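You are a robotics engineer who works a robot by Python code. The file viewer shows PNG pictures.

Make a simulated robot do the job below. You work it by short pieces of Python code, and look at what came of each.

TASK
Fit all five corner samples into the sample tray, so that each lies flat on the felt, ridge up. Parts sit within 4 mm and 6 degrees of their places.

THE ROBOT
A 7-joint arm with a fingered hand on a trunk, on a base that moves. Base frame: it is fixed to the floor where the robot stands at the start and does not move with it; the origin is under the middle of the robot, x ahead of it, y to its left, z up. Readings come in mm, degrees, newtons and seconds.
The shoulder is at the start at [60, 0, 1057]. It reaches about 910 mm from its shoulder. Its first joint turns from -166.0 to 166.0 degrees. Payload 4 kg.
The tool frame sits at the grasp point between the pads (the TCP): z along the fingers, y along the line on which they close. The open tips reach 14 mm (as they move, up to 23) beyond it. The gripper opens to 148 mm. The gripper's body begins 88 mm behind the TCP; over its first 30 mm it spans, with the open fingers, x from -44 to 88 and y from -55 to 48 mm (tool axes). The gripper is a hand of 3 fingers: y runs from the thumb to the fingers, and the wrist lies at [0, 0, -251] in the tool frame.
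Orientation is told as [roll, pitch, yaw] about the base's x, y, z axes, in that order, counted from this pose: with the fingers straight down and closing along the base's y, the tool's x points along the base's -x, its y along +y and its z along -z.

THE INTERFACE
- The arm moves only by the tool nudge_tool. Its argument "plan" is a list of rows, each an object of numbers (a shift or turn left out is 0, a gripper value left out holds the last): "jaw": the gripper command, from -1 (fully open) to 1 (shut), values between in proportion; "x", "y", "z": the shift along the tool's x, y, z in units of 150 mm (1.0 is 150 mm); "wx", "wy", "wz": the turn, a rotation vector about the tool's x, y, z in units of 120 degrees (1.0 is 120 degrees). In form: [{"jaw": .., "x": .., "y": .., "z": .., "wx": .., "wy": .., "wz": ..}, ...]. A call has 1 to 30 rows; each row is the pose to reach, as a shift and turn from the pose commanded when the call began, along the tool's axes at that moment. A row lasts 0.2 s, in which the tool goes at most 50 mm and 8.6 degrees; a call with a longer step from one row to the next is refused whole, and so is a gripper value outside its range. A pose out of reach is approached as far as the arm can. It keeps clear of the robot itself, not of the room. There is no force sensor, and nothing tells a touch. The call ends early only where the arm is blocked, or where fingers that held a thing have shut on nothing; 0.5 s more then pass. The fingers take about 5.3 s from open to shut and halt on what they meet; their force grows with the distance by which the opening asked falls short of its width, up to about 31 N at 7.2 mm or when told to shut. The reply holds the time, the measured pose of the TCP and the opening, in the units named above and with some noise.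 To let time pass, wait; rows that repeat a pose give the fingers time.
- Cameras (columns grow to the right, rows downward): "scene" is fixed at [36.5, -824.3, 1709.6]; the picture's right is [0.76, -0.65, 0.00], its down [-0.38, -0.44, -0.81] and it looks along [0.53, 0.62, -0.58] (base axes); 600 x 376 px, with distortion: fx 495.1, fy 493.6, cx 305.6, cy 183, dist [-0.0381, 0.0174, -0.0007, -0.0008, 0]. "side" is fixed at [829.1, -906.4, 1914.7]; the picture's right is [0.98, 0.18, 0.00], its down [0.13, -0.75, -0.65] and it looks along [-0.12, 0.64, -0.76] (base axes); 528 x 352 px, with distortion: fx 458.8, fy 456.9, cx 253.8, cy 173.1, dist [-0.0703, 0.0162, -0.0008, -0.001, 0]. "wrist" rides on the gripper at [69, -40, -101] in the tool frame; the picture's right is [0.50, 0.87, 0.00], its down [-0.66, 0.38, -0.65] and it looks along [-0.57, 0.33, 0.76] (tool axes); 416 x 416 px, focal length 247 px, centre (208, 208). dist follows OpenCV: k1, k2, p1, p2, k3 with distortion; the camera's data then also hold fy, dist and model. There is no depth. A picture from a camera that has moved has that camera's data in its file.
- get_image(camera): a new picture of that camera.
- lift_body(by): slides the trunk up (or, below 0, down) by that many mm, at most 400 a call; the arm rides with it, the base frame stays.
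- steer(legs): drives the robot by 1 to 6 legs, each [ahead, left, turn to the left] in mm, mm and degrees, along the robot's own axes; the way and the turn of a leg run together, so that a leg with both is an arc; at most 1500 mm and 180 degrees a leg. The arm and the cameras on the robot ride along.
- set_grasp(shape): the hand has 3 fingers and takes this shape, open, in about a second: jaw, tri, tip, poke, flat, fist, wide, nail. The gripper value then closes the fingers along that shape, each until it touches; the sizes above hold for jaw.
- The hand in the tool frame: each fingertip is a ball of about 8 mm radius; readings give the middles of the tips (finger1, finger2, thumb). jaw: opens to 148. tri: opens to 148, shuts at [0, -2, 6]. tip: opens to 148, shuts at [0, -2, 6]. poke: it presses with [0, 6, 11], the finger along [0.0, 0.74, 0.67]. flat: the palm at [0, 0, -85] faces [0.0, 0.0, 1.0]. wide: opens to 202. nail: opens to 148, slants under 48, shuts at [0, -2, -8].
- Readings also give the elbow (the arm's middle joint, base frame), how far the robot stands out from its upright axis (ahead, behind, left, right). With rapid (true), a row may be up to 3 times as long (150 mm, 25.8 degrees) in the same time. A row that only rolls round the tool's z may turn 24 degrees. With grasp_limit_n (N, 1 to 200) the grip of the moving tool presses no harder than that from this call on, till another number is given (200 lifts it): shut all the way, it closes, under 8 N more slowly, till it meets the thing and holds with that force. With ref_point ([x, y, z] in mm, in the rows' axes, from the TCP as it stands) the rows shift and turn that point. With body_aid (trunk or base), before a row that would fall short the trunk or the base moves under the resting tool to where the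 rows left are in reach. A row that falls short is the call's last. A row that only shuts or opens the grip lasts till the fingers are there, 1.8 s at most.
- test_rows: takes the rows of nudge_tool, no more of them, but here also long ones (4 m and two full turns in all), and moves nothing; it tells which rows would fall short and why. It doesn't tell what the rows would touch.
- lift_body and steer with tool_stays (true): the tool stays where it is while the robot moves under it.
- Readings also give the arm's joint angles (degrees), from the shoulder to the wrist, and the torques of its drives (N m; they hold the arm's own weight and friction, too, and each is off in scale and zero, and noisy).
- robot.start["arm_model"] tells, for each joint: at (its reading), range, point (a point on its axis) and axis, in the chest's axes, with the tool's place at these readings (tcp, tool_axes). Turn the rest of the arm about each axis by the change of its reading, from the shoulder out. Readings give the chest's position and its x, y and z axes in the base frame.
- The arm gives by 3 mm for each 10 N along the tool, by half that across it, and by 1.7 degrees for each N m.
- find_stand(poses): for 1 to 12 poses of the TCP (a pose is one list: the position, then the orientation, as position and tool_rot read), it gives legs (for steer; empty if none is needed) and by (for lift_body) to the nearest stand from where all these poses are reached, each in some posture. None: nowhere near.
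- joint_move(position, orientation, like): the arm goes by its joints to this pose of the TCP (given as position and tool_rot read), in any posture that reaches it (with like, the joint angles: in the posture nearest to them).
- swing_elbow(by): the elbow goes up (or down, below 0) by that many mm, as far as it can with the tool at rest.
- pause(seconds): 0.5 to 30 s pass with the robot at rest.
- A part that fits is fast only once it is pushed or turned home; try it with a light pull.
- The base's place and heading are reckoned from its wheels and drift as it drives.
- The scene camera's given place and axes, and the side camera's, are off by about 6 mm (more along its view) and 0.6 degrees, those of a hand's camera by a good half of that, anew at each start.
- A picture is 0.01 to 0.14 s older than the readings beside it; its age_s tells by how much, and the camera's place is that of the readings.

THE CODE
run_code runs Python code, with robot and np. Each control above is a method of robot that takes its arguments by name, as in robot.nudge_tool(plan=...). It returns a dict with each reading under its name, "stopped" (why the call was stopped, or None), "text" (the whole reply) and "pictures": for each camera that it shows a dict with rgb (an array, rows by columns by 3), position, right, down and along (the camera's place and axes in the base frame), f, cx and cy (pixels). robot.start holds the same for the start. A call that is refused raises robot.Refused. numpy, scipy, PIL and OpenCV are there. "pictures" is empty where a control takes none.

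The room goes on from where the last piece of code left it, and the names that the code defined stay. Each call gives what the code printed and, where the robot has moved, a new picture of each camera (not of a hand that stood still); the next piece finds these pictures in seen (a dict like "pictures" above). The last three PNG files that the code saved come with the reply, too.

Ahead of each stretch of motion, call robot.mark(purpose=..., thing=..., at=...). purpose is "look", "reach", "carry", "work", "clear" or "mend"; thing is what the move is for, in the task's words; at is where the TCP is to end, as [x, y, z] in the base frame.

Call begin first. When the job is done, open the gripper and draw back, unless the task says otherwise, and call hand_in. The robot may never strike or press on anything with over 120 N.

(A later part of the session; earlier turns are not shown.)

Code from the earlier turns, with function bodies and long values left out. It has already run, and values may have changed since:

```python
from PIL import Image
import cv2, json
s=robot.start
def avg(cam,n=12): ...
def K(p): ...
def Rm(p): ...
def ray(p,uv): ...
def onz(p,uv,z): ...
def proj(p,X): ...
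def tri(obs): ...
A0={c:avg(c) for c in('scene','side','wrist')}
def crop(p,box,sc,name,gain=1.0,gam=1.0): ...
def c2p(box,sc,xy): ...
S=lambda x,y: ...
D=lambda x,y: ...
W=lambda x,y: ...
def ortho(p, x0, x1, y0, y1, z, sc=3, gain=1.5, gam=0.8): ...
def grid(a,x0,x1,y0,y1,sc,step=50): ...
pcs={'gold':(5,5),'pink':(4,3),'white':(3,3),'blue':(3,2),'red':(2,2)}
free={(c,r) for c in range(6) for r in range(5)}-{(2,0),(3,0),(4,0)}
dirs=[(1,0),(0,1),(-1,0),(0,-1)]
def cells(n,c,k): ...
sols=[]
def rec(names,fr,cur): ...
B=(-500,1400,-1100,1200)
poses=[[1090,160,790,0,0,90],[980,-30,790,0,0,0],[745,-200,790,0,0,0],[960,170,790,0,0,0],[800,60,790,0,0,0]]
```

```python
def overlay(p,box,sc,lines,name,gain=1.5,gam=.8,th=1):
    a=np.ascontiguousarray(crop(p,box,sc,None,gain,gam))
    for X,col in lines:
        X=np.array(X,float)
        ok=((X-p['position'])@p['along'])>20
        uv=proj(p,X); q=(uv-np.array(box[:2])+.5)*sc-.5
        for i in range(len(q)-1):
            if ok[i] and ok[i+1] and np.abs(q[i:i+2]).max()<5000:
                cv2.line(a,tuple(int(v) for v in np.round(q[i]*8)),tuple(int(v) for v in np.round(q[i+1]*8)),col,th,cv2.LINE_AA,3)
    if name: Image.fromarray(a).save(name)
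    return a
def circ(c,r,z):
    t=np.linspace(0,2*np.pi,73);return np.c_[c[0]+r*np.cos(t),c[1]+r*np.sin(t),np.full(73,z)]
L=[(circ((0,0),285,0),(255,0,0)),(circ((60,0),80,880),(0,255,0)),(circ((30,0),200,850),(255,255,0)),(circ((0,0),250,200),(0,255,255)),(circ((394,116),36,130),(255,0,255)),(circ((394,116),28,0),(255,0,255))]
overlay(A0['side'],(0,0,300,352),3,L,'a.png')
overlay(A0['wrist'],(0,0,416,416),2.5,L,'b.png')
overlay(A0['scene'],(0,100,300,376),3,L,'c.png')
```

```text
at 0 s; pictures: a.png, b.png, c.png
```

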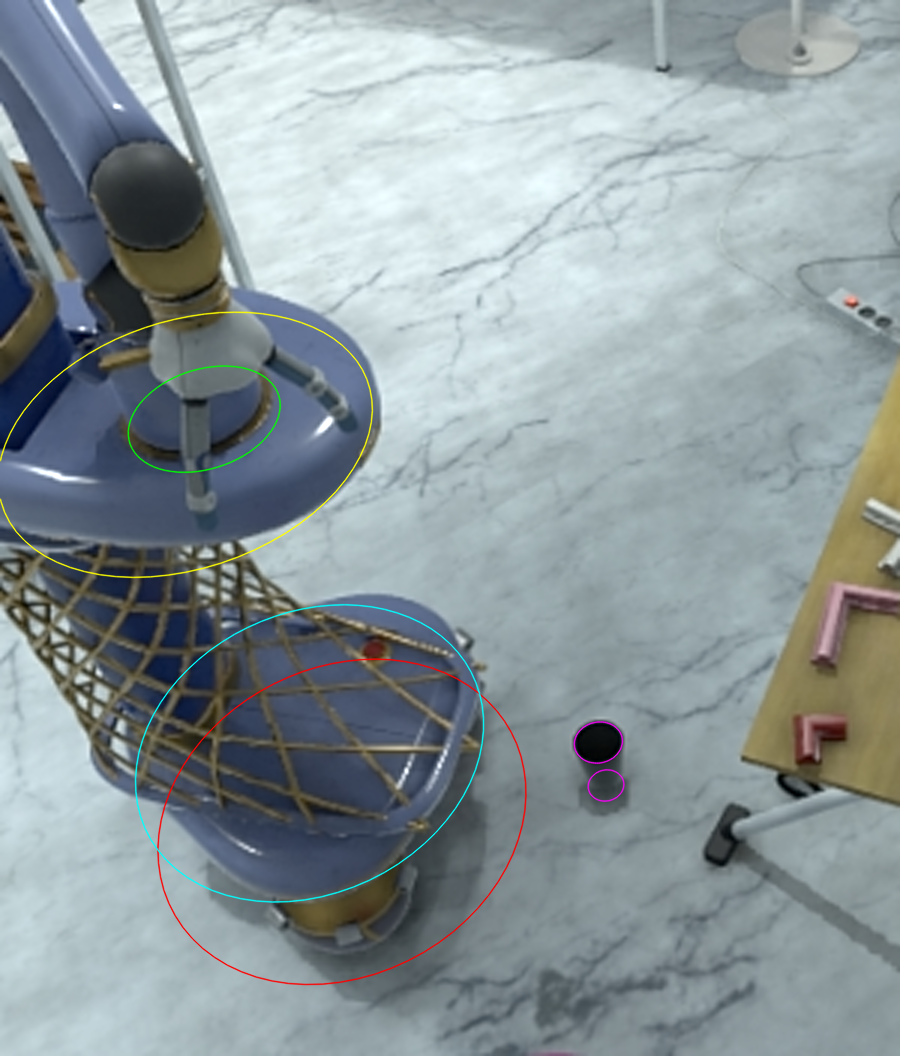

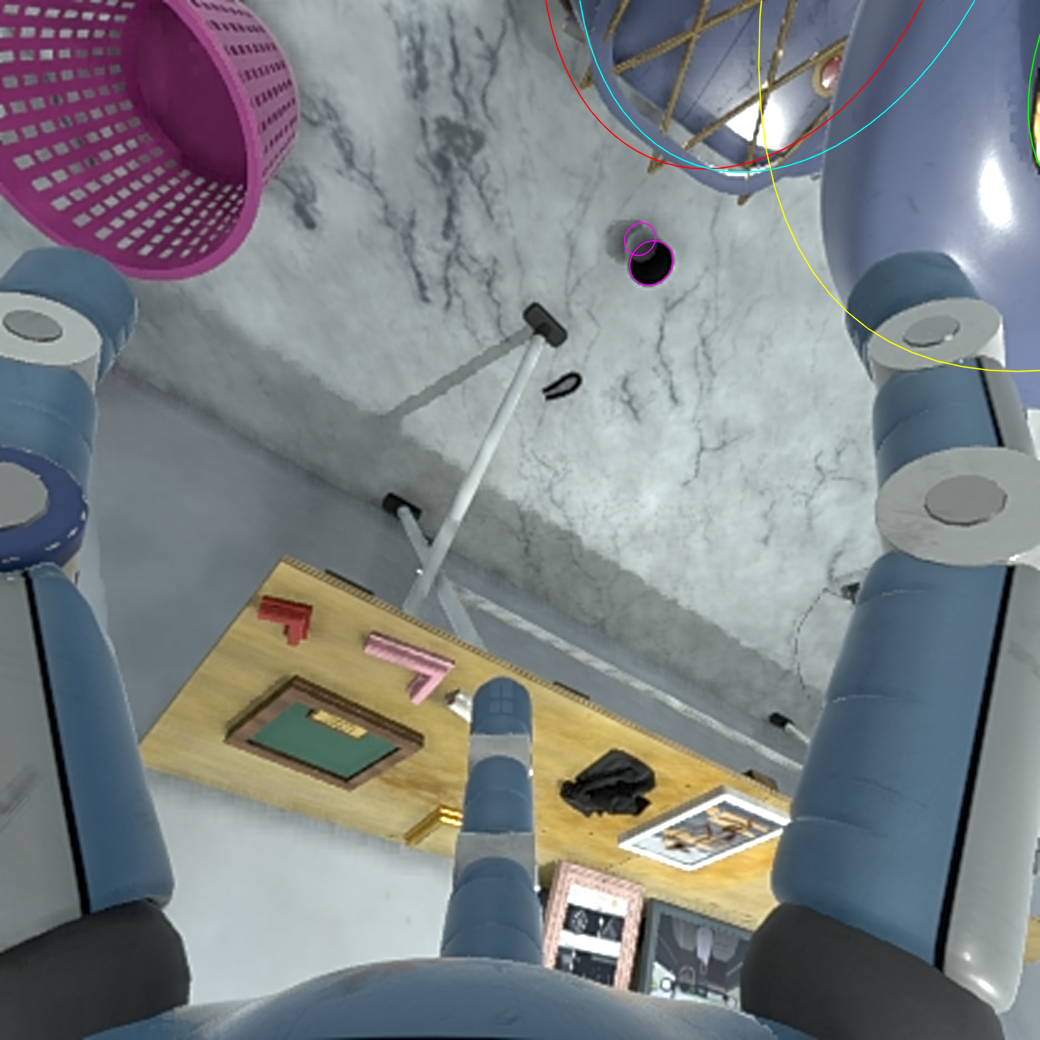

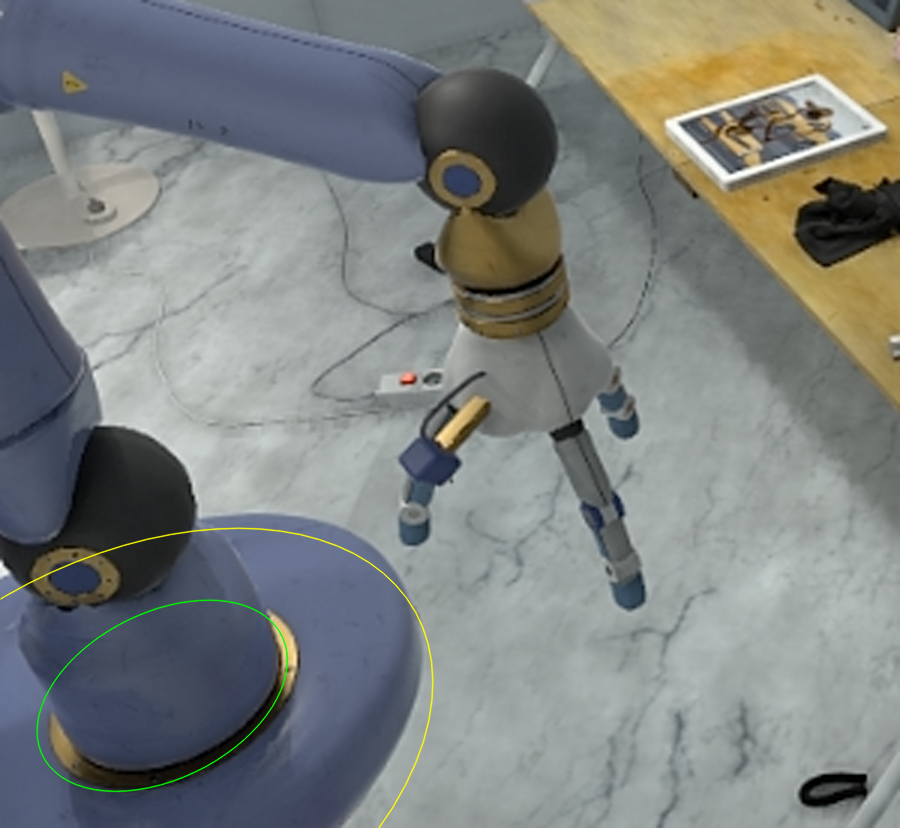

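```python
sd=lambda x,y:(A0['side'],c2p((0,0),3,(x,y)))
wr=lambda x,y:(A0['wrist'],c2p((0,0),2.5,(x,y)))
for n,o in {'knot':[sd(478,745),wr(652,170)],'knotL':[sd(485,666),wr(743,202)],'knotR':[sd(428,826),wr(585,86)],'button':[sd(374,650),wr(828,75)],'wheel':[sd(408,880),wr(572,30)]}.items(): print(n,tri(o))
for xy in[(415,890),(395,935),(350,955),(300,940),(272,915),(465,635)]: print(xy,onz(*sd(*xy),20).round(), onz(*sd(*xy),60).round())
for xy in[(742,758),(1020,57),(960,200)]: print('edge',onz(*sd(*xy),757).round())
for xy in[(920,415),(1030,428),(1067,385),(995,345),(940,300),(975,218),(1120,335)]: print('cloth/frame',onz(*sd(*xy),770).round())
from scipy.spatial.transform import Rotation as Rot
AM=robot.start['arm_model']
def fk(q):
    T=np.eye(4);pts=[]
    for i in range(7):
        a=np.array(AM['axis'][i]);a/=np.linalg.norm(a);p=np.array(AM['point'][i])
        pts.append(T[:3,:3]@p+T[:3,3])
        R=Rot.from_rotvec(a*np.radians(q[i]-AM['at'][i])).as_matrix()
        M=np.eye(4);M[:3,:3]=R;M[:3,3]=p-R@p;T=T@M
    return T[:3,:3]@np.array(AM['tcp'])+T[:3,3],T[:3,:3]@np.array(AM['tool_axes']).T,np.array(pts)
for e in(2,10,20,30,40,50):
    q=list(AM['at']);q[3]=e;_,_,pp=fk(q);print(e,np.linalg.norm(pp[5]-pp[1]))
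crop(A0['side'],(255,155,325,265),10,'a.png',1.6,.8)
crop(A0['scene'],(285,195,385,290),10,'b.png',1.6,.8)
crop(A0['scene'],(305,145,395,195),12,'c.png',1.6,.8)
```

```text
knot (array([271.56629811,  -8.63793068, 286.78038325]), [0.2, 0.2])
knotL (array([240.75478084, 120.620335  , 285.07200981]), [0.1, 0.1])
knotR (array([ 240.56273155, -133.13999371,  274.48076804]), [0.7, 0.7])
button (array([ 90.73409083,  95.76670642, 321.85306163]), [0.8, 0.8])
wheel (array([ 203.64362863, -168.43923223,  171.11807786]), [1.1, 1.1])
(415, 890) [ 164. -119.   20.] [ 178. -135.   60.]
(395, 935) [ 159. -192.   20.] [ 173. -207.   60.]
(350, 955) [ 105. -233.   20.] [ 121. -248.   60.]
(300, 940) [  25. -226.   20.] [  42. -240.   60.]
(272, 915) [ -30. -197.   20.] [ -12. -212.   60.]
(465, 635) [ 92. 343.  20.] [108. 316.  60.]
edge [ 688. -236.  757.]
edge [ 883. 1086.  757.]
edge [820. 692. 757.]
cloth/frame [809. 248. 770.]
cloth/frame [937. 249. 770.]
cloth/frame [978. 330. 770.]
cloth/frame [887. 386. 770.]
cloth/frame [813. 458. 770.]
cloth/frame [844. 638. 770.]
cloth/frame [1040.  433.  770.]
2 661.1247659221657
10 663.807064334807
20 662.6138632856902
30 656.3797513982028
40 645.1522313026627
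50 629.0168600619944
at 0 s; pictures: a.png, b.png, c.png
```

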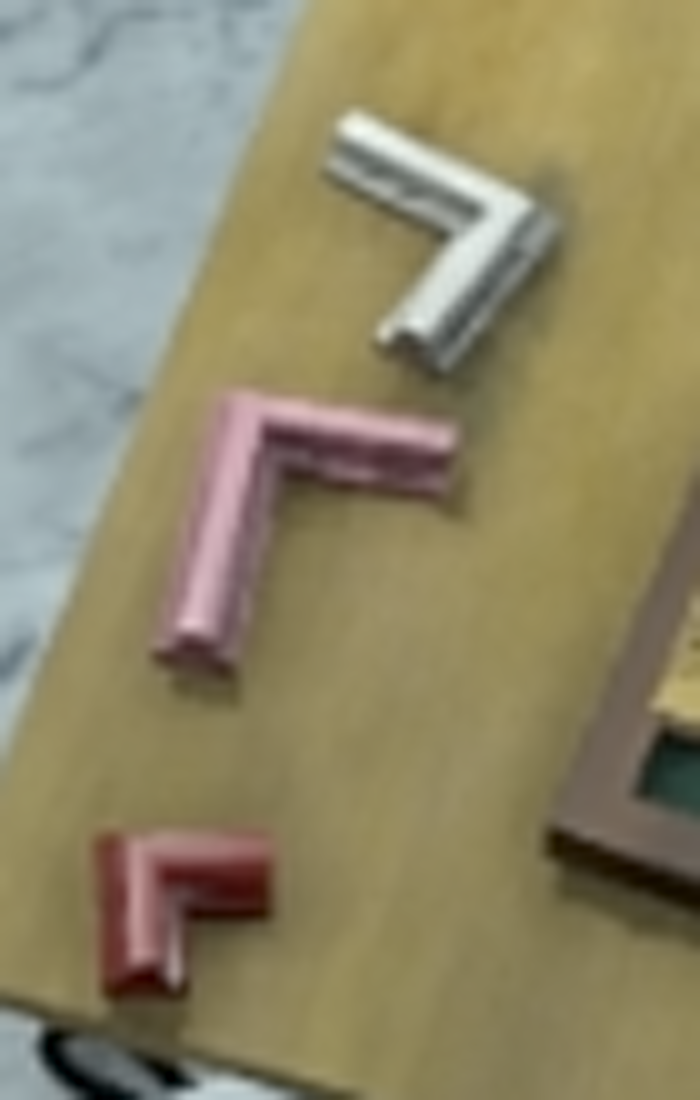

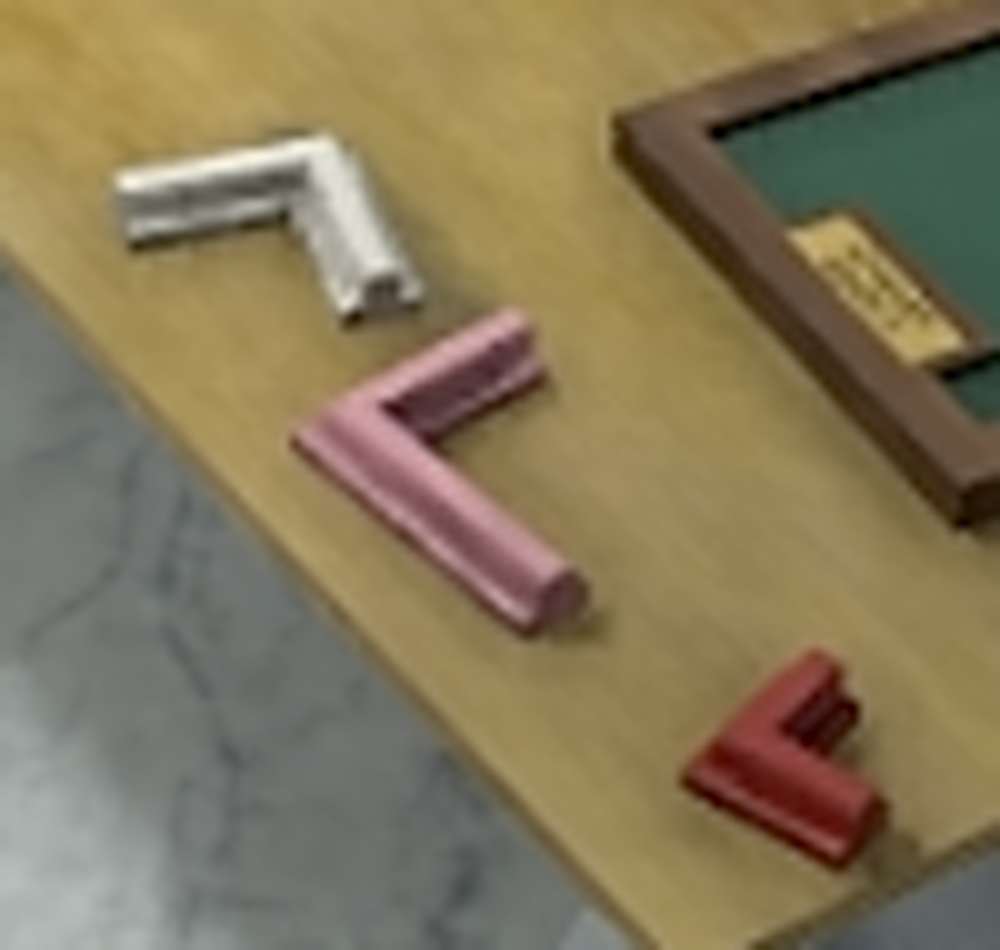

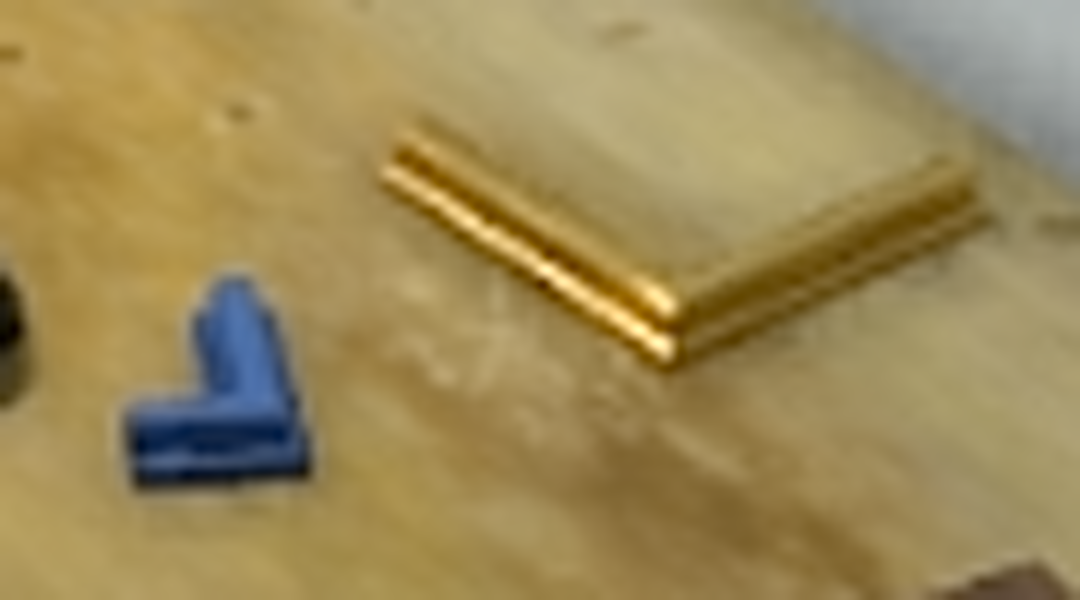

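```python
crop(A0['side'],(20,185,220,345),5.5,'a.png',1.8,.7)
crop(A0['wrist'],(200,0,350,120),7,'b.png',1.8,.7)
crop(A0['side'],(0,0,140,200),5,'c.png',1.8,.7)
```

```text
at 0 s; pictures: a.png, b.png, c.png
```

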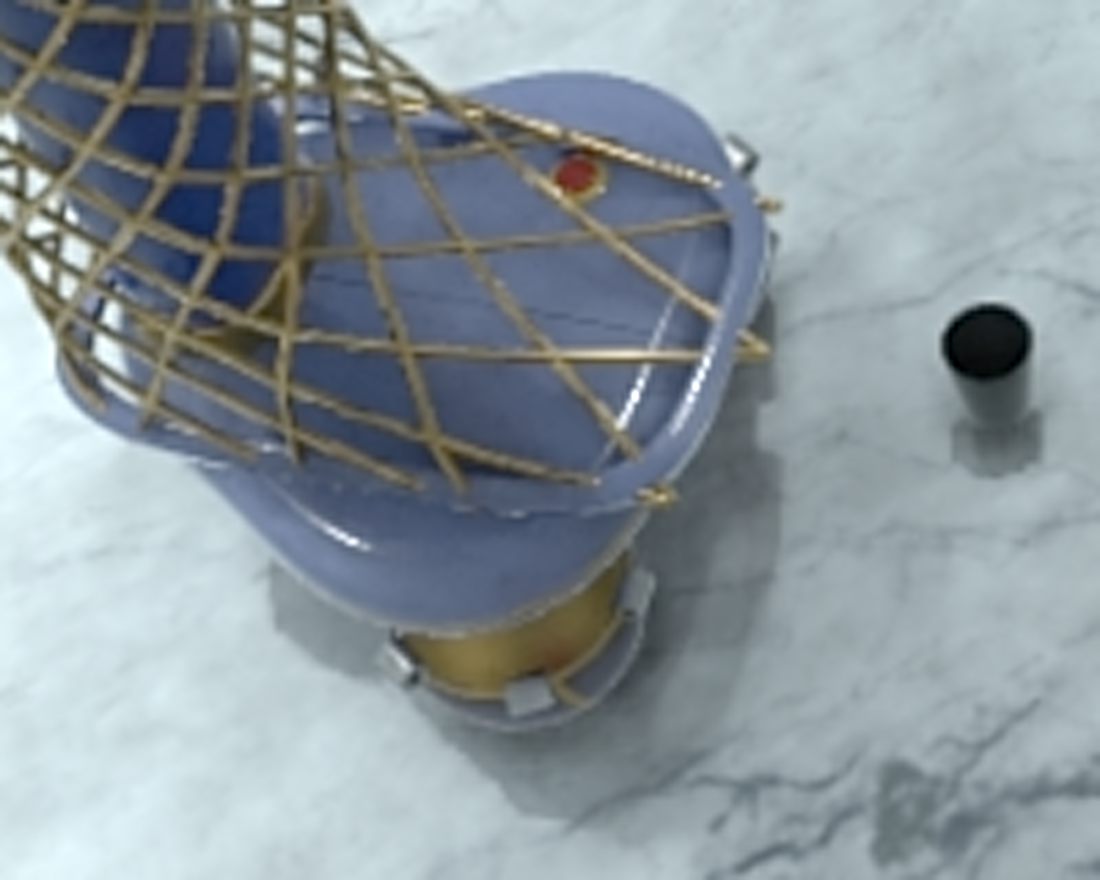

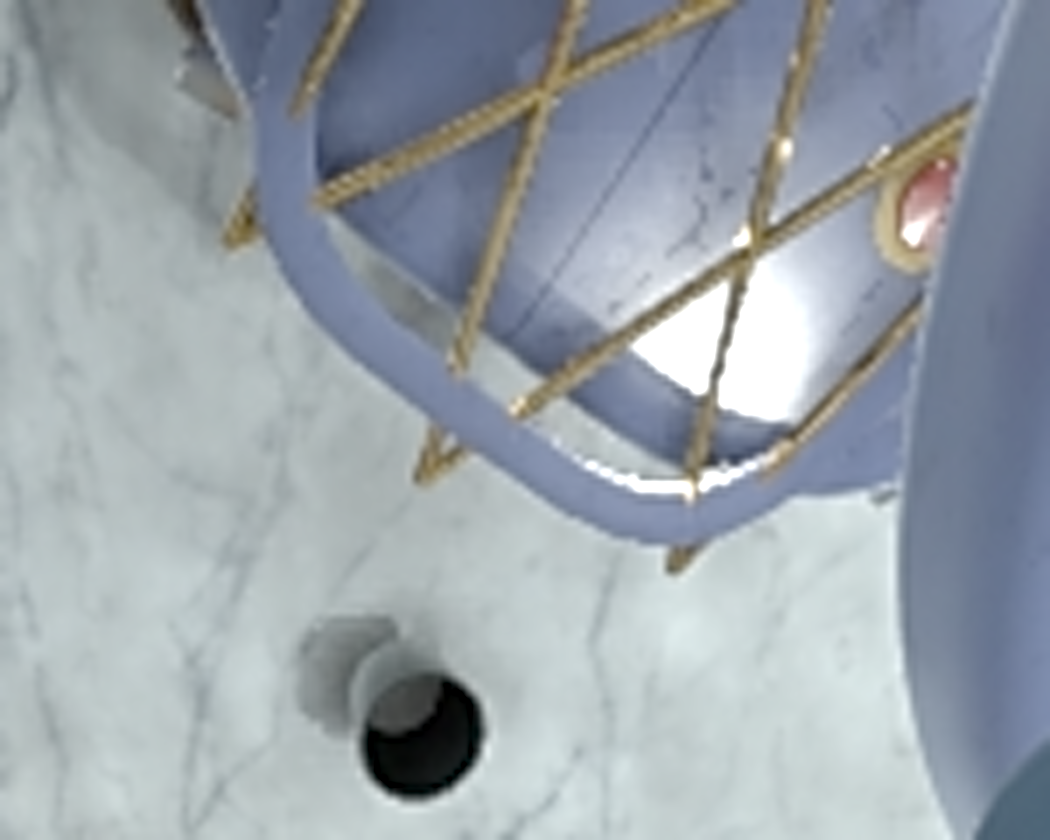

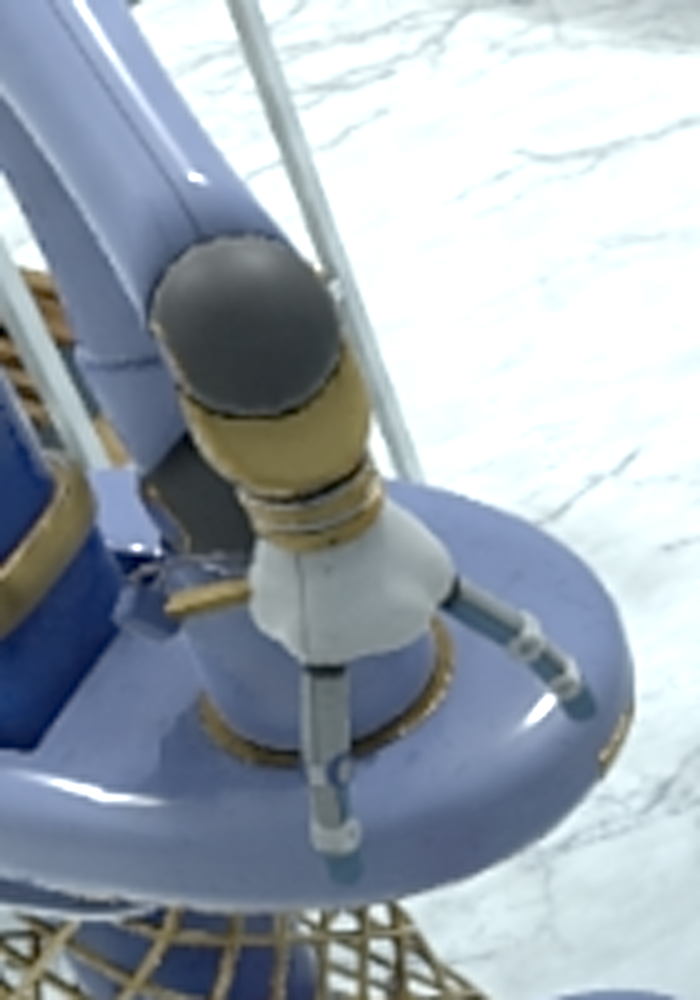

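```python
s2=lambda x,y:(A0['side'],c2p((20,185),5.5,(x,y)))
ring=[(654,585),(642,645),(605,695),(560,722),(510,730),(460,720),(415,695),(382,655)]
L=[]
for h,col in((50,(255,0,0)),(100,(0,255,0)),(150,(0,0,255))):
    X=np.array([onz(*s2(*q),h)[:2] for q in ring])
    sol=np.linalg.lstsq(np.c_[2*X,np.ones(len(X))],(X**2).sum(1),rcond=None)[0];c=sol[:2];r=np.sqrt(sol[2]+c@c)
    print(h,c.round(),round(r),[onz(*s2(*q),h)[:2].round() for q in((640,595),(530,697),(400,660),(742,153),(772,240))], onz(A0['wrist'],c2p((200,0),7,(205,85)),h).round(),onz(A0['wrist'],c2p((200,0),7,(885,495)),h).round())
    L+=[(circ(c,r,h),col),(circ(c*[1,-1],r,h),col)]
overlay(A0['side'],(20,185,220,345),5.5,L,'a.png',1.8,.7)
overlay(A0['wrist'],(200,0,350,120),7,L,'b.png',1.8,.7)
for uv in((81,96),(90,122),(100,150),(108,172)): print(uv,onz(A0['side'],uv,0).round())
for uv in((220,23),(266,16)): print(uv,onz(A0['side'],uv,0).round())
```

```text
50 [  69. -142.] 108 [array([ 160., -117.]), array([ 104., -216.]), array([  -8., -206.]), array([105., 316.]), array([161., 230.])] [ 204. -157.   50.] [162. 293.  50.]
100 [  89. -162.] 105 [array([ 178., -138.]), array([ 124., -234.]), array([  14., -225.]), array([125., 284.]), array([179., 200.])] [ 204. -161.  100.] [164. 269. 100.]
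150 [ 110. -183.] 102 [array([ 196., -159.]), array([ 143., -253.]), array([  37., -244.]), array([144., 251.]), array([197., 169.])] [ 204. -165.  150.] [166. 245. 150.]
(81, 96) [-680. 1152.    0.]
(90, 122) [-520.  930.    0.]
(100, 150) [-366.  717.    0.]
(108, 172) [-255.  566.    0.]
(220, 23) [  13. 2156.    0.]
(266, 16) [ 346. 2319.    0.]
at 0 s; pictures: a.png, b.png
```

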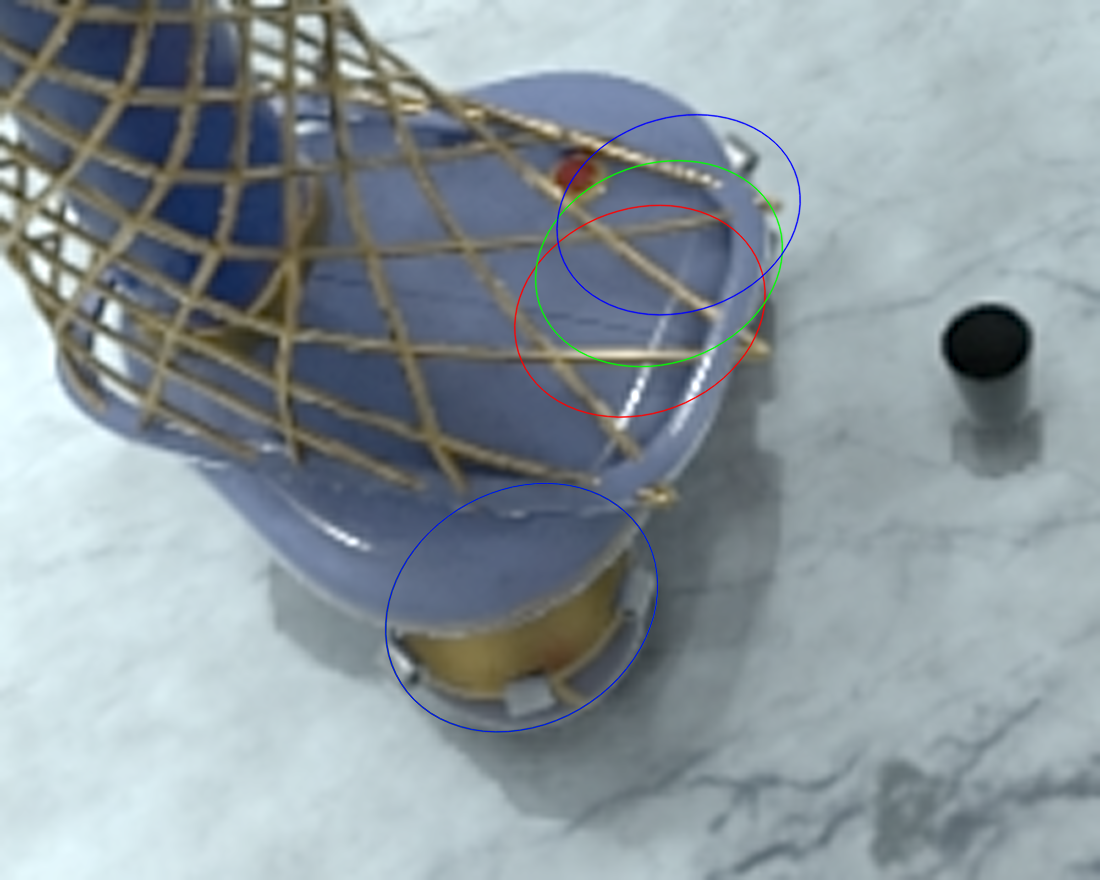

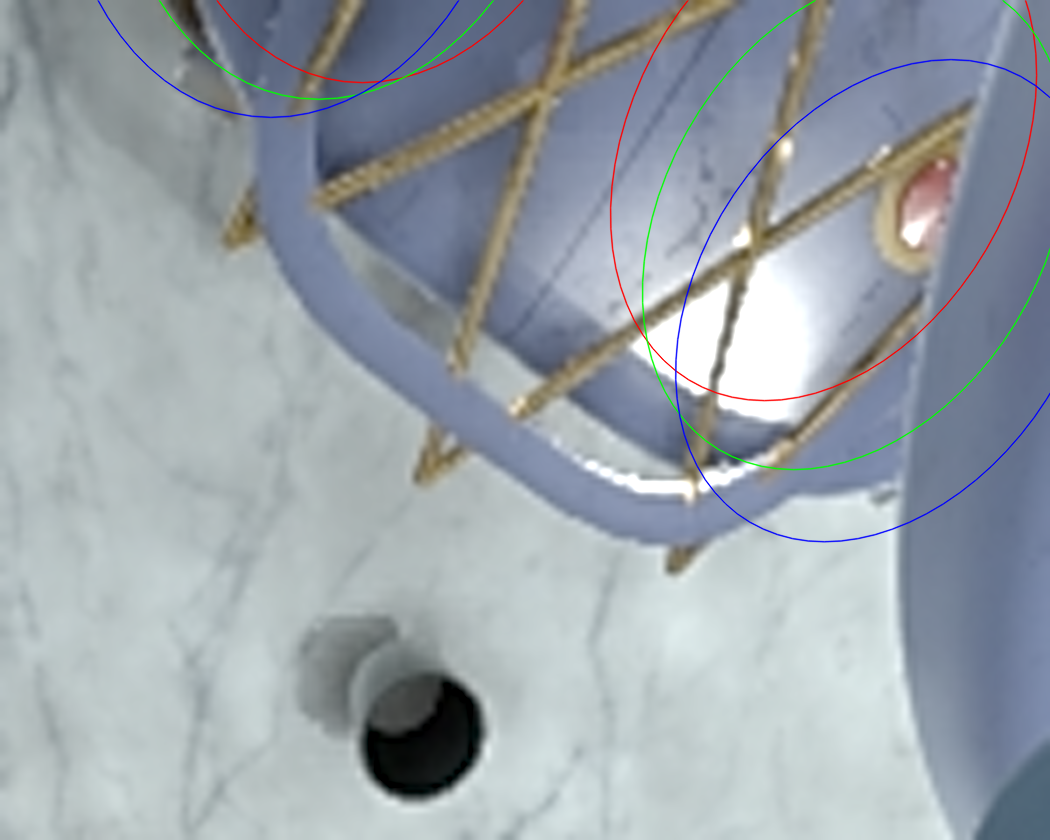

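```python
def R2(a): a=np.radians(a);return np.array([[np.cos(a),-np.sin(a)],[np.sin(a),np.cos(a)]])
def leg(p,q):
    th=q[2]-p[2];d=R2(-p[2]-th/2)@(np.array(q[:2],float)-p[:2])/np.sinc(th/360)
    return [round(float(d[0]),1),round(float(d[1]),1),round(float(th),2)]
def along(p,l,t):
    th=l[2]*t;return np.r_[np.array(p[:2])+R2(p[2]+th/2)@np.array(l[:2])*t*np.sinc(th/360),p[2]+th]
def clear(p,o,r):
    w=[p[:2]+R2(p[2]+a)@[190,0] for a in(60,180,300)]
    hull=cv2.convexHull(np.float32([x+110*np.array([np.cos(t),np.sin(t)]) for x in w for t in np.linspace(0,6.28,40)]+[p[:2]+R2(p[2])@v for v in([272,0],[240,135],[240,-135])]))
    return -cv2.pointPolygonTest(hull,tuple(map(float,o)),True)-r
WP=[np.array(w,float) for w in([0,0,0],[230,490,-35],[460,510,-52],[625,420,-62])]
for p,q in zip(WP,WP[1:]):
    l=leg(p,q);print(l,[round(min(clear(along(p,l,t),o,r) for t in np.linspace(0,1,30))) for o,r in(((394,116),38),((605,90),20),((700,160),25))])
robot.mark(purpose='reach',thing='gold corner sample',at=[332,164,1089])
r=robot.steer(legs=[leg(WP[0],WP[1])]);print(r['text'])
```

```text
[73.1, 544.9, -35.0] [43, 256, 277]
[153.6, 173.5, -17.0] [70, 158, 129]
[165.6, 89.5, -10.0] [43, 35, -19]
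t: 3.7
position: [330.3, 166.3, 1087.8]
tool_rot: [0.1, 0.0, -34.7]
opening: 148.1
shape: jaw
fingertips: [[70.8, 41.4, 5.6], [-71.5, 41.2, 5.5], [0.0, -81.9, 6.0]]
joint angles: [29.0, -10.5, -13.4, 116.6, -2.6, 73.6, -131.6]
joint torques: [-0.37, -4.01, 0.06, -5.83, 0.06, -0.03, 0.03]
elbow: [254.0, 477.0, 1395.2]
trunk travel left (down, up): [-492.0, 98.0]
robot x, y, heading: [224.1, 495.2, -34.9]
stands out: [354.0, 297.0, 328.0, 301.0]
chest position: [225.5, 493.1, 1056.9]
chest axes: [[0.8226, -0.5686, 0.0], [0.5686, 0.8226, 0.0002], [-0.0001, -0.0002, 1.0]]
at 4 s; pictures: scene, wrist, side
```

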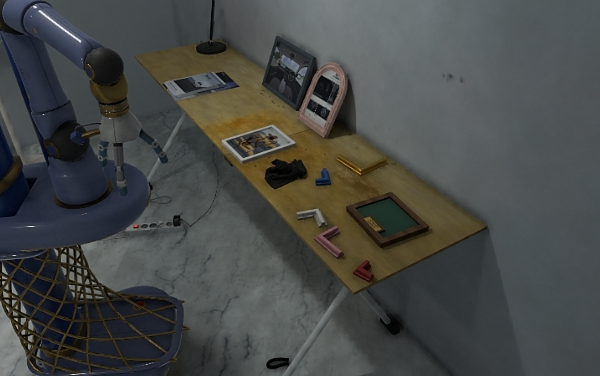

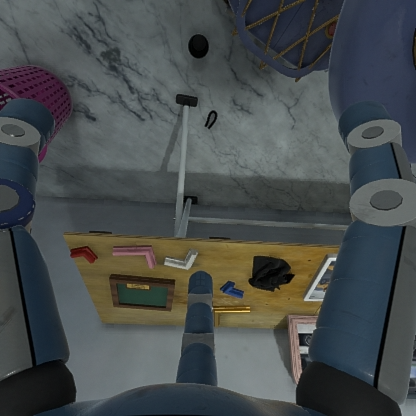

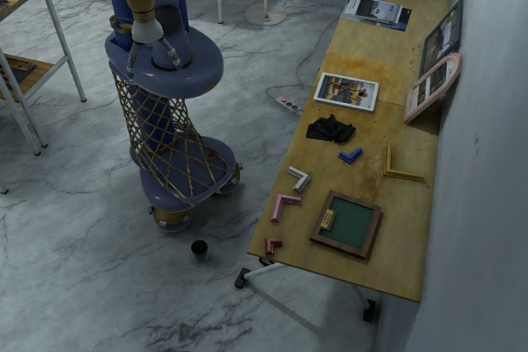

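```python
A1={c:avg(c,8) for c in('scene','side','wrist')}
st=r
pp=np.array(r['robot x, y, heading'])
def rb(X,pp=pp): X=np.array(X,float);return np.c_[X[:,:2]@R2(pp[2]).T+pp[:2],X[:,2]]
L=[(rb(circ((95,167),100,115)),(255,0,0)),(rb(circ((95,-167),100,115)),(255,0,0)),(rb(circ((60,0),80,895)),(0,255,0))]
for z,col in((760,(255,0,0)),(800,(255,255,0)),(840,(0,255,255))):
    L.append((rb([[200,-60,z],[215,0,z],[200,60,z]]),col));L.append((rb([[-60,-170,z],[60,-170,z]]),col))
overlay(A1['side'],(80,0,300,280),3.5,L,'a.png')
overlay(A1['scene'],(0,100,260,376),3.5,L,'b.png')
overlay(A1['wrist'],(0,0,416,416),2.5,L+[(circ((394,116),36,130),(255,0,255))],'c.png')
```

```text
at 4 s; pictures: a.png, b.png, c.png
```

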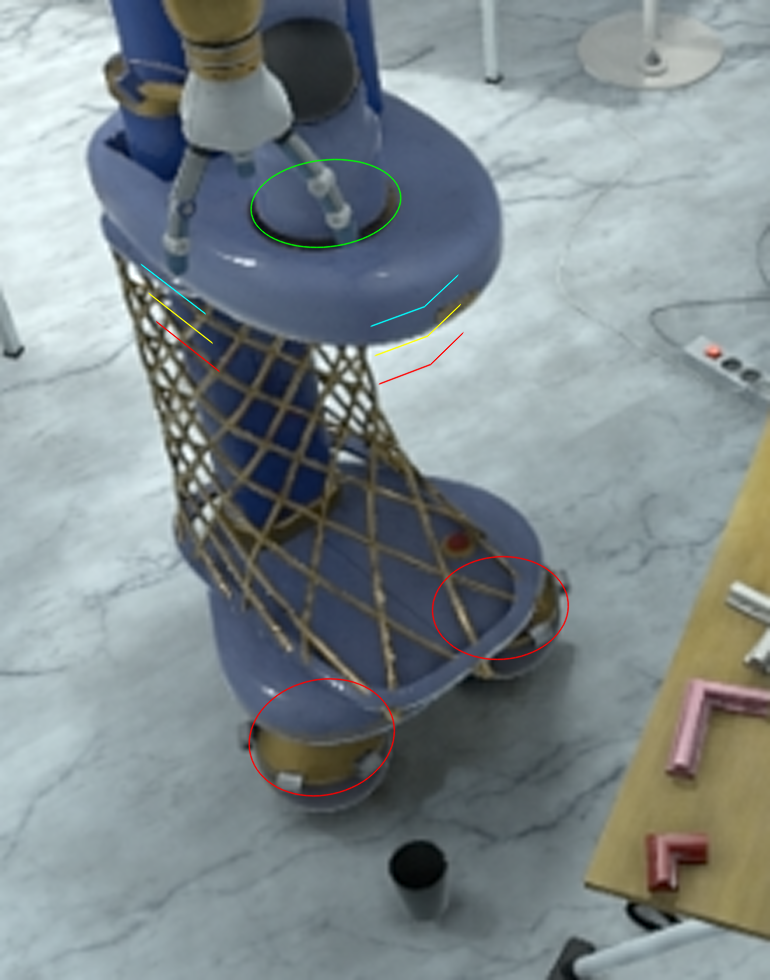

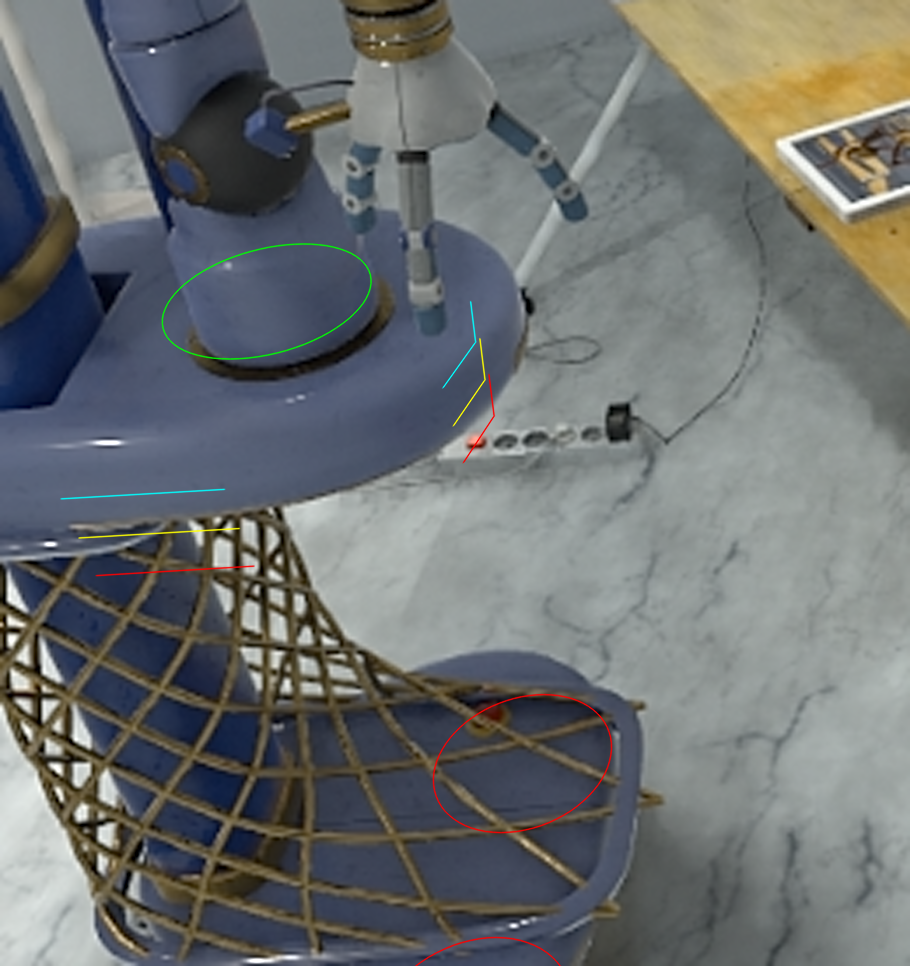

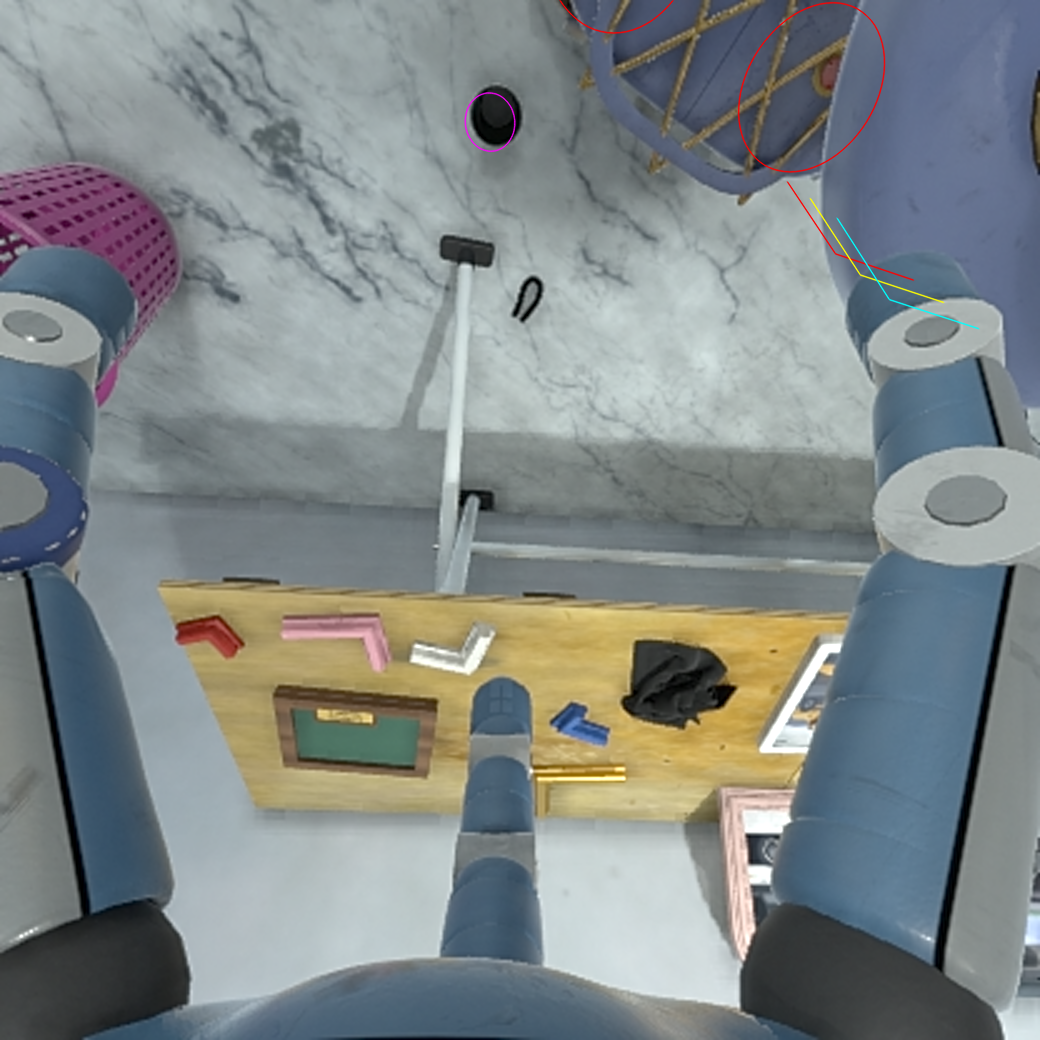

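```python
robot.mark(purpose='reach',thing='gold corner sample',at=[568,93,1138])
r=robot.lift_body(by=50)
WP=[np.array(r['robot x, y, heading'],float),np.array([460,520,-52.]),np.array([628,428,-62.])]
r=robot.steer(legs=[leg(p,q) for p,q in zip(WP,WP[1:])]);print(r['text'])
```

```text
t: 8.3
position: [575.0, 88.3, 1137.1]
tool_rot: [0.0, -0.1, -62.1]
opening: 148.1
shape: jaw
fingertips: [[70.8, 41.4, 5.6], [-71.5, 41.2, 5.5], [0.0, -81.9, 6.0]]
joint angles: [29.5, -10.5, -13.0, 116.6, -2.5, 73.6, -131.6]
joint torques: [-0.41, -4.65, 0.18, -5.53, -0.07, -0.08, 0.08]
elbow: [652.1, 400.6, 1446.3]
trunk travel left (down, up): [-543.0, 47.0]
robot x, y, heading: [629.7, 426.1, -62.2]
stands out: [354.0, 344.0, 328.0, 299.0]
chest position: [632.0, 426.5, 1107.1]
chest axes: [[0.4661, -0.8847, -0.0002], [0.8847, 0.4661, -0.0001], [0.0002, -0.0001, 1.0]]
at 8 s; pictures: scene, wrist, side
```

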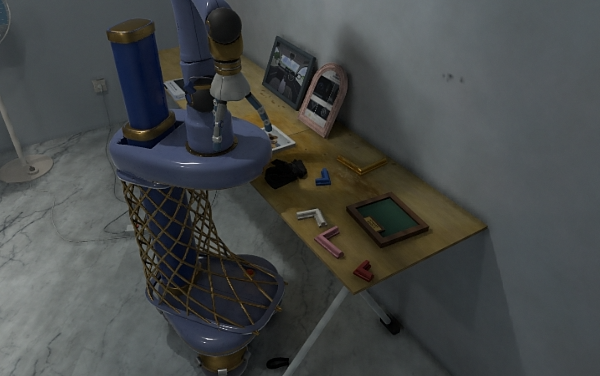

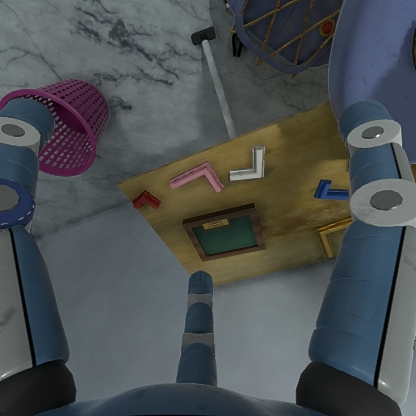

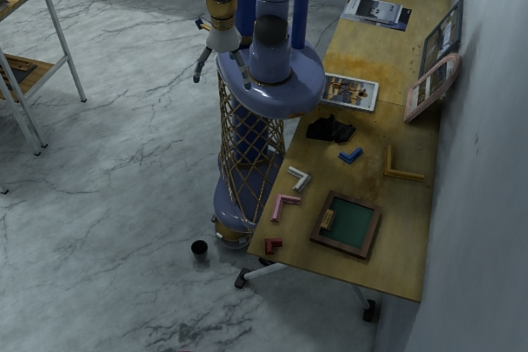

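```python
def avg(cam,n=10):
    ims=[];ps=[];Rs=[]
    for i in range(n):
        p=robot.get_image(camera=cam)['pictures'][cam]; ims.append(p['rgb'].astype(float));ps.append(p['position']);Rs.append(Rm(p))
    p=dict(p); p['f32']=np.mean(ims,0); p['rgb']=np.clip(p['f32']+.5,0,255).astype(np.uint8)
    p['position']=np.mean(ps,0);p['psd']=np.std(ps,0);U,_,Vt=np.linalg.svd(np.mean(Rs,0));R=U@Vt;p['rsd']=np.std(Rs,0).max()
    p['right'],p['down'],p['along']=R;return p
A2={c:avg(c,10) for c in('scene','side','wrist')}
w=A2['wrist'];print(w['position'],w['psd'],w['rsd'])
def Rtool(rpy): return Rot.from_euler('xyz',rpy,degrees=True).as_matrix()@np.diag([-1.,1,-1])
Rt=Rtool(r['tool_rot']);print(Rt.T@(w['position']-r['position']),Rm(w)@Rt)
print(Rtool(s['tool_rot']).T@(A0['wrist']['position']-s['position']),Rm(A0['wrist'])@Rtool(s['tool_rot']))
B=(680,1240,-280,280)
Image.fromarray(grid(ortho(w,*B,775,2),*B,2)).save('a.png')
```

```text
[ 506.5  132.  1239.4] [0.00000000e+00 0.00000000e+00 2.27373675e-13] 1.1102230246251565e-16
[  70.49509558  -40.08941278 -102.42319309] [[ 4.98736884e-01  8.66753178e-01 -6.69416134e-04]
 [-6.57835457e-01  3.78020803e-01 -6.51423659e-01]
 [-5.64370474e-01  3.25329372e-01  7.58713891e-01]]
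[  69.34273912  -37.37934069 -101.57912886] [[ 4.99288070e-01  8.66472742e-01  6.71422653e-04]
 [-6.54919084e-01  3.77855535e-01 -6.54544046e-01]
 [-5.67390911e-01  3.26412518e-01  7.56010868e-01]]
at 8 s; pictures: a.png
```

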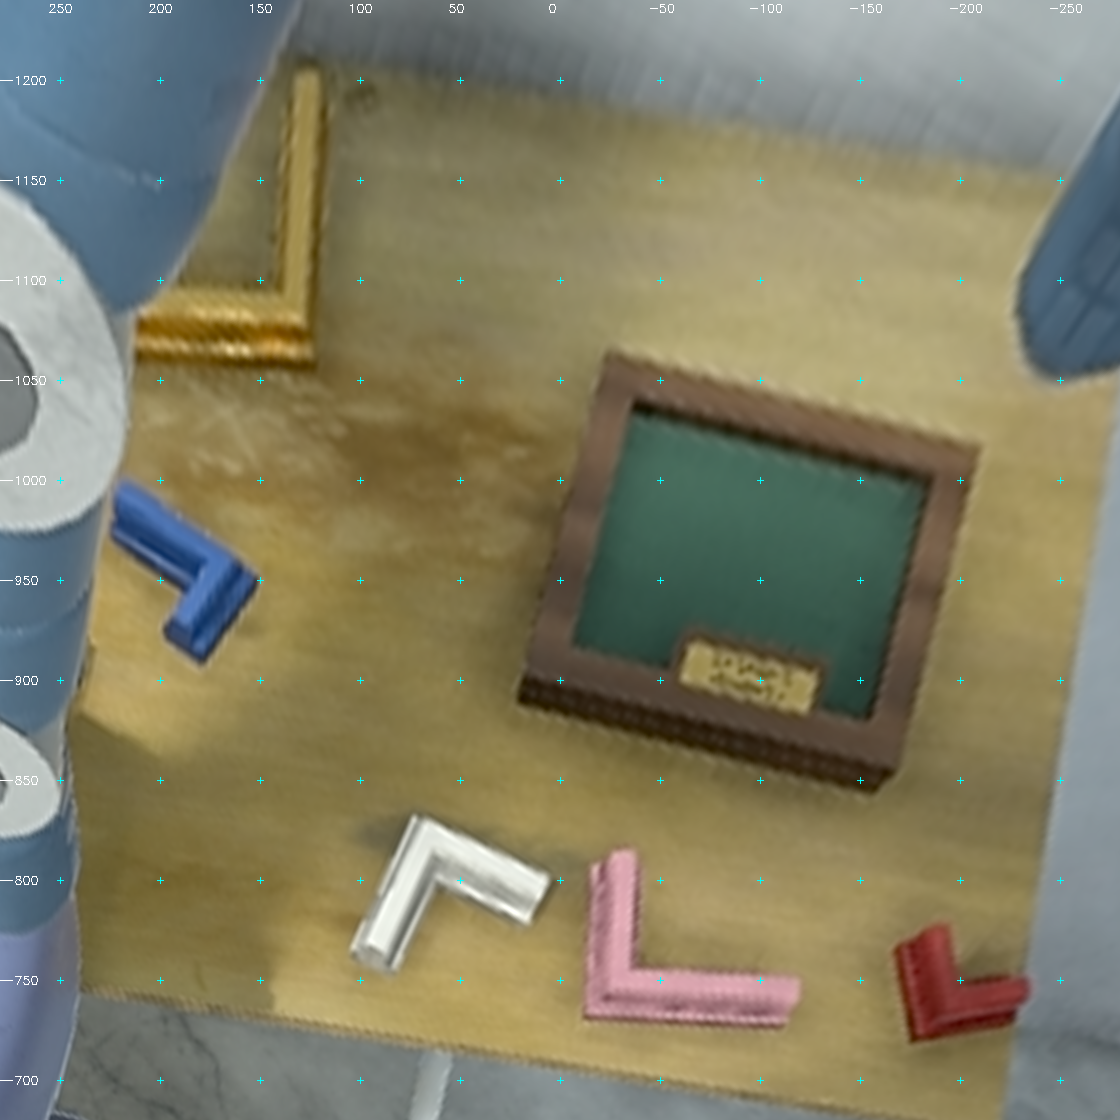

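```python
from scipy.spatial.transform import Slerp
CMD={'p':np.array(r['position'],float),'R':Rtool([0,0,r['tool_rot'][2]]),'jaw':-1.0}
LOG=[]
def jawv(op): return float(np.clip(1-2*op/148.,-1,1))
def mkrows(poses):
    rows=[]
    for p,R,j in poses:
        d=CMD['R'].T@(p-CMD['p'])/150; w_=np.degrees(Rot.from_matrix(CMD['R'].T@R).as_rotvec())/120
        row=dict(x=d[0],y=d[1],z=d[2],wx=w_[0],wy=w_[1],wz=w_[2],jaw=j)
        rows.append({k:float(v) for k,v in row.items()})
    return rows
def path(pts,R1=None,op=None,vmax=40,wmax=7.5,rspan=(0,1),jspan=(0,1),nmin=2,rad=25):
    # polyline with rounded corners, eased timing
    P=[CMD['p']]+[np.array(q,float) for q in pts];Q=[P[0]]
    for a,b,c in zip(P,P[1:],P[2:]):
        l1,l2=np.linalg.norm(b-a),np.linalg.norm(c-b);r1=min(rad,l1/2);r2=min(rad,l2/2)
        u=b+(a-b)*r1/l1;v=b+(c-b)*r2/l2
        Q+=[(1-t)**2*u+2*t*(1-t)*b+t*t*v for t in np.linspace(0,1,12)]
    Q=np.array(Q+[P[-1]]);sl=np.r_[0,np.cumsum(np.linalg.norm(np.diff(Q,axis=0),axis=1)+1e-9)]
    R1=CMD['R'] if R1 is None else R1
    sp=Slerp([0,1],Rot.from_matrix([CMD['R'],R1]));ang=np.degrees(Rot.from_matrix(CMD['R'].T@R1).magnitude())
    j1=CMD['jaw'] if op is None else jawv(op)
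    ss=np.linspace(0,1,400);fr=np.clip((ss-rspan[0])/(rspan[1]-rspan[0]),0,1)
    cost=np.r_[0,np.cumsum(np.maximum(np.diff(ss)*sl[-1]/vmax,np.diff(fr)*ang/wmax)+1e-9)]
    n=nmin
    while True:
        wv=np.minimum(1,np.minimum(np.arange(1,n+1),np.arange(n,0,-1))/3.)
        if wv.sum()>=cost[-1]:break
        n+=1
    out=[]
    for i,c in enumerate(np.cumsum(wv)/wv.sum()*cost[-1]):
        s_=np.interp(c,cost,ss);p=np.array([np.interp(s_*sl[-1],sl,Q[:,k]) for k in range(3)])
        tj=np.clip(((i+1)/n-jspan[0])/(jspan[1]-jspan[0]),0,1)
        out.append((p,sp(float(np.interp(s_,ss,fr))).as_matrix(),CMD['jaw']+(j1-CMD['jaw'])*tj))
    return out
def run(poses,**kw):
    global r
    for i in range(0,len(poses),30):
        ch=poses[i:i+30]
        r=robot.nudge_tool(plan=mkrows(ch),**kw)
        CMD['p'],CMD['R'],CMD['jaw']=ch[-1]
        LOG.append((dict(CMD),{k:v for k,v in r.items() if k!='pictures'}))
        if r['stopped']: print('STOPPED',r['text']);return r
    print(len(poses),'rows; cmd',CMD['p'].round(1),'meas',r['position'],r['tool_rot'],'open',r['opening'],r['fingertips'],'q',r['joint angles'],'chest',r['chest position'])
    return r
VIEWS={}
def snap(name,n=8):
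    p=avg('wrist',n);p['cp']=CMD['p'].copy();p['cR']=CMD['R'].copy();p['read']=LOG[-1][1];VIEWS[name]=p
    print(name,'cam in cmd tool',(CMD['R'].T@(p['position']-CMD['p'])).round(2),(Rm(p)@CMD['R']).round(4).tolist());return p
ps=path([[742,-55,865]],Rtool([0,0,-92]),op=110)
print(robot.test_rows(plan=mkrows(ps))['text'])
robot.mark(purpose='reach',thing='pink corner sample',at=[742,-55,865])
run(ps);v=snap('p1');crop(v,(0,0,416,416),2.5,'a.png',1.4,.8);
```

```text
every row is in reach
fingertips at the last pose, as now bent (base frame): [[784.0, 14.0, 860.0], [779.0, -127.0, 860.0], [659.0, -52.0, 860.0]]
11 rows; cmd [742. -55. 865.] meas [741.2, -55.9, 864.6] [-0.1, 0.1, -92.1] open 106.6 [[54.0, 31.0, 6.4], [-54.0, 30.8, 6.0], [0.5, -62.6, 6.1]] q [13.4, 35.2, -4.6, 110.3, 4.6, 34.9, -81.1] chest [631.5, 426.8, 1107.1]
p1 cam in cmd tool [  67.97  -42.2  -102.1 ] [[0.498, 0.8672, -0.0032], [-0.6592, 0.3762, -0.6511], [-0.5634, 0.3263, 0.759]]
at 11 s; pictures: scene, wrist, side, a.png
```

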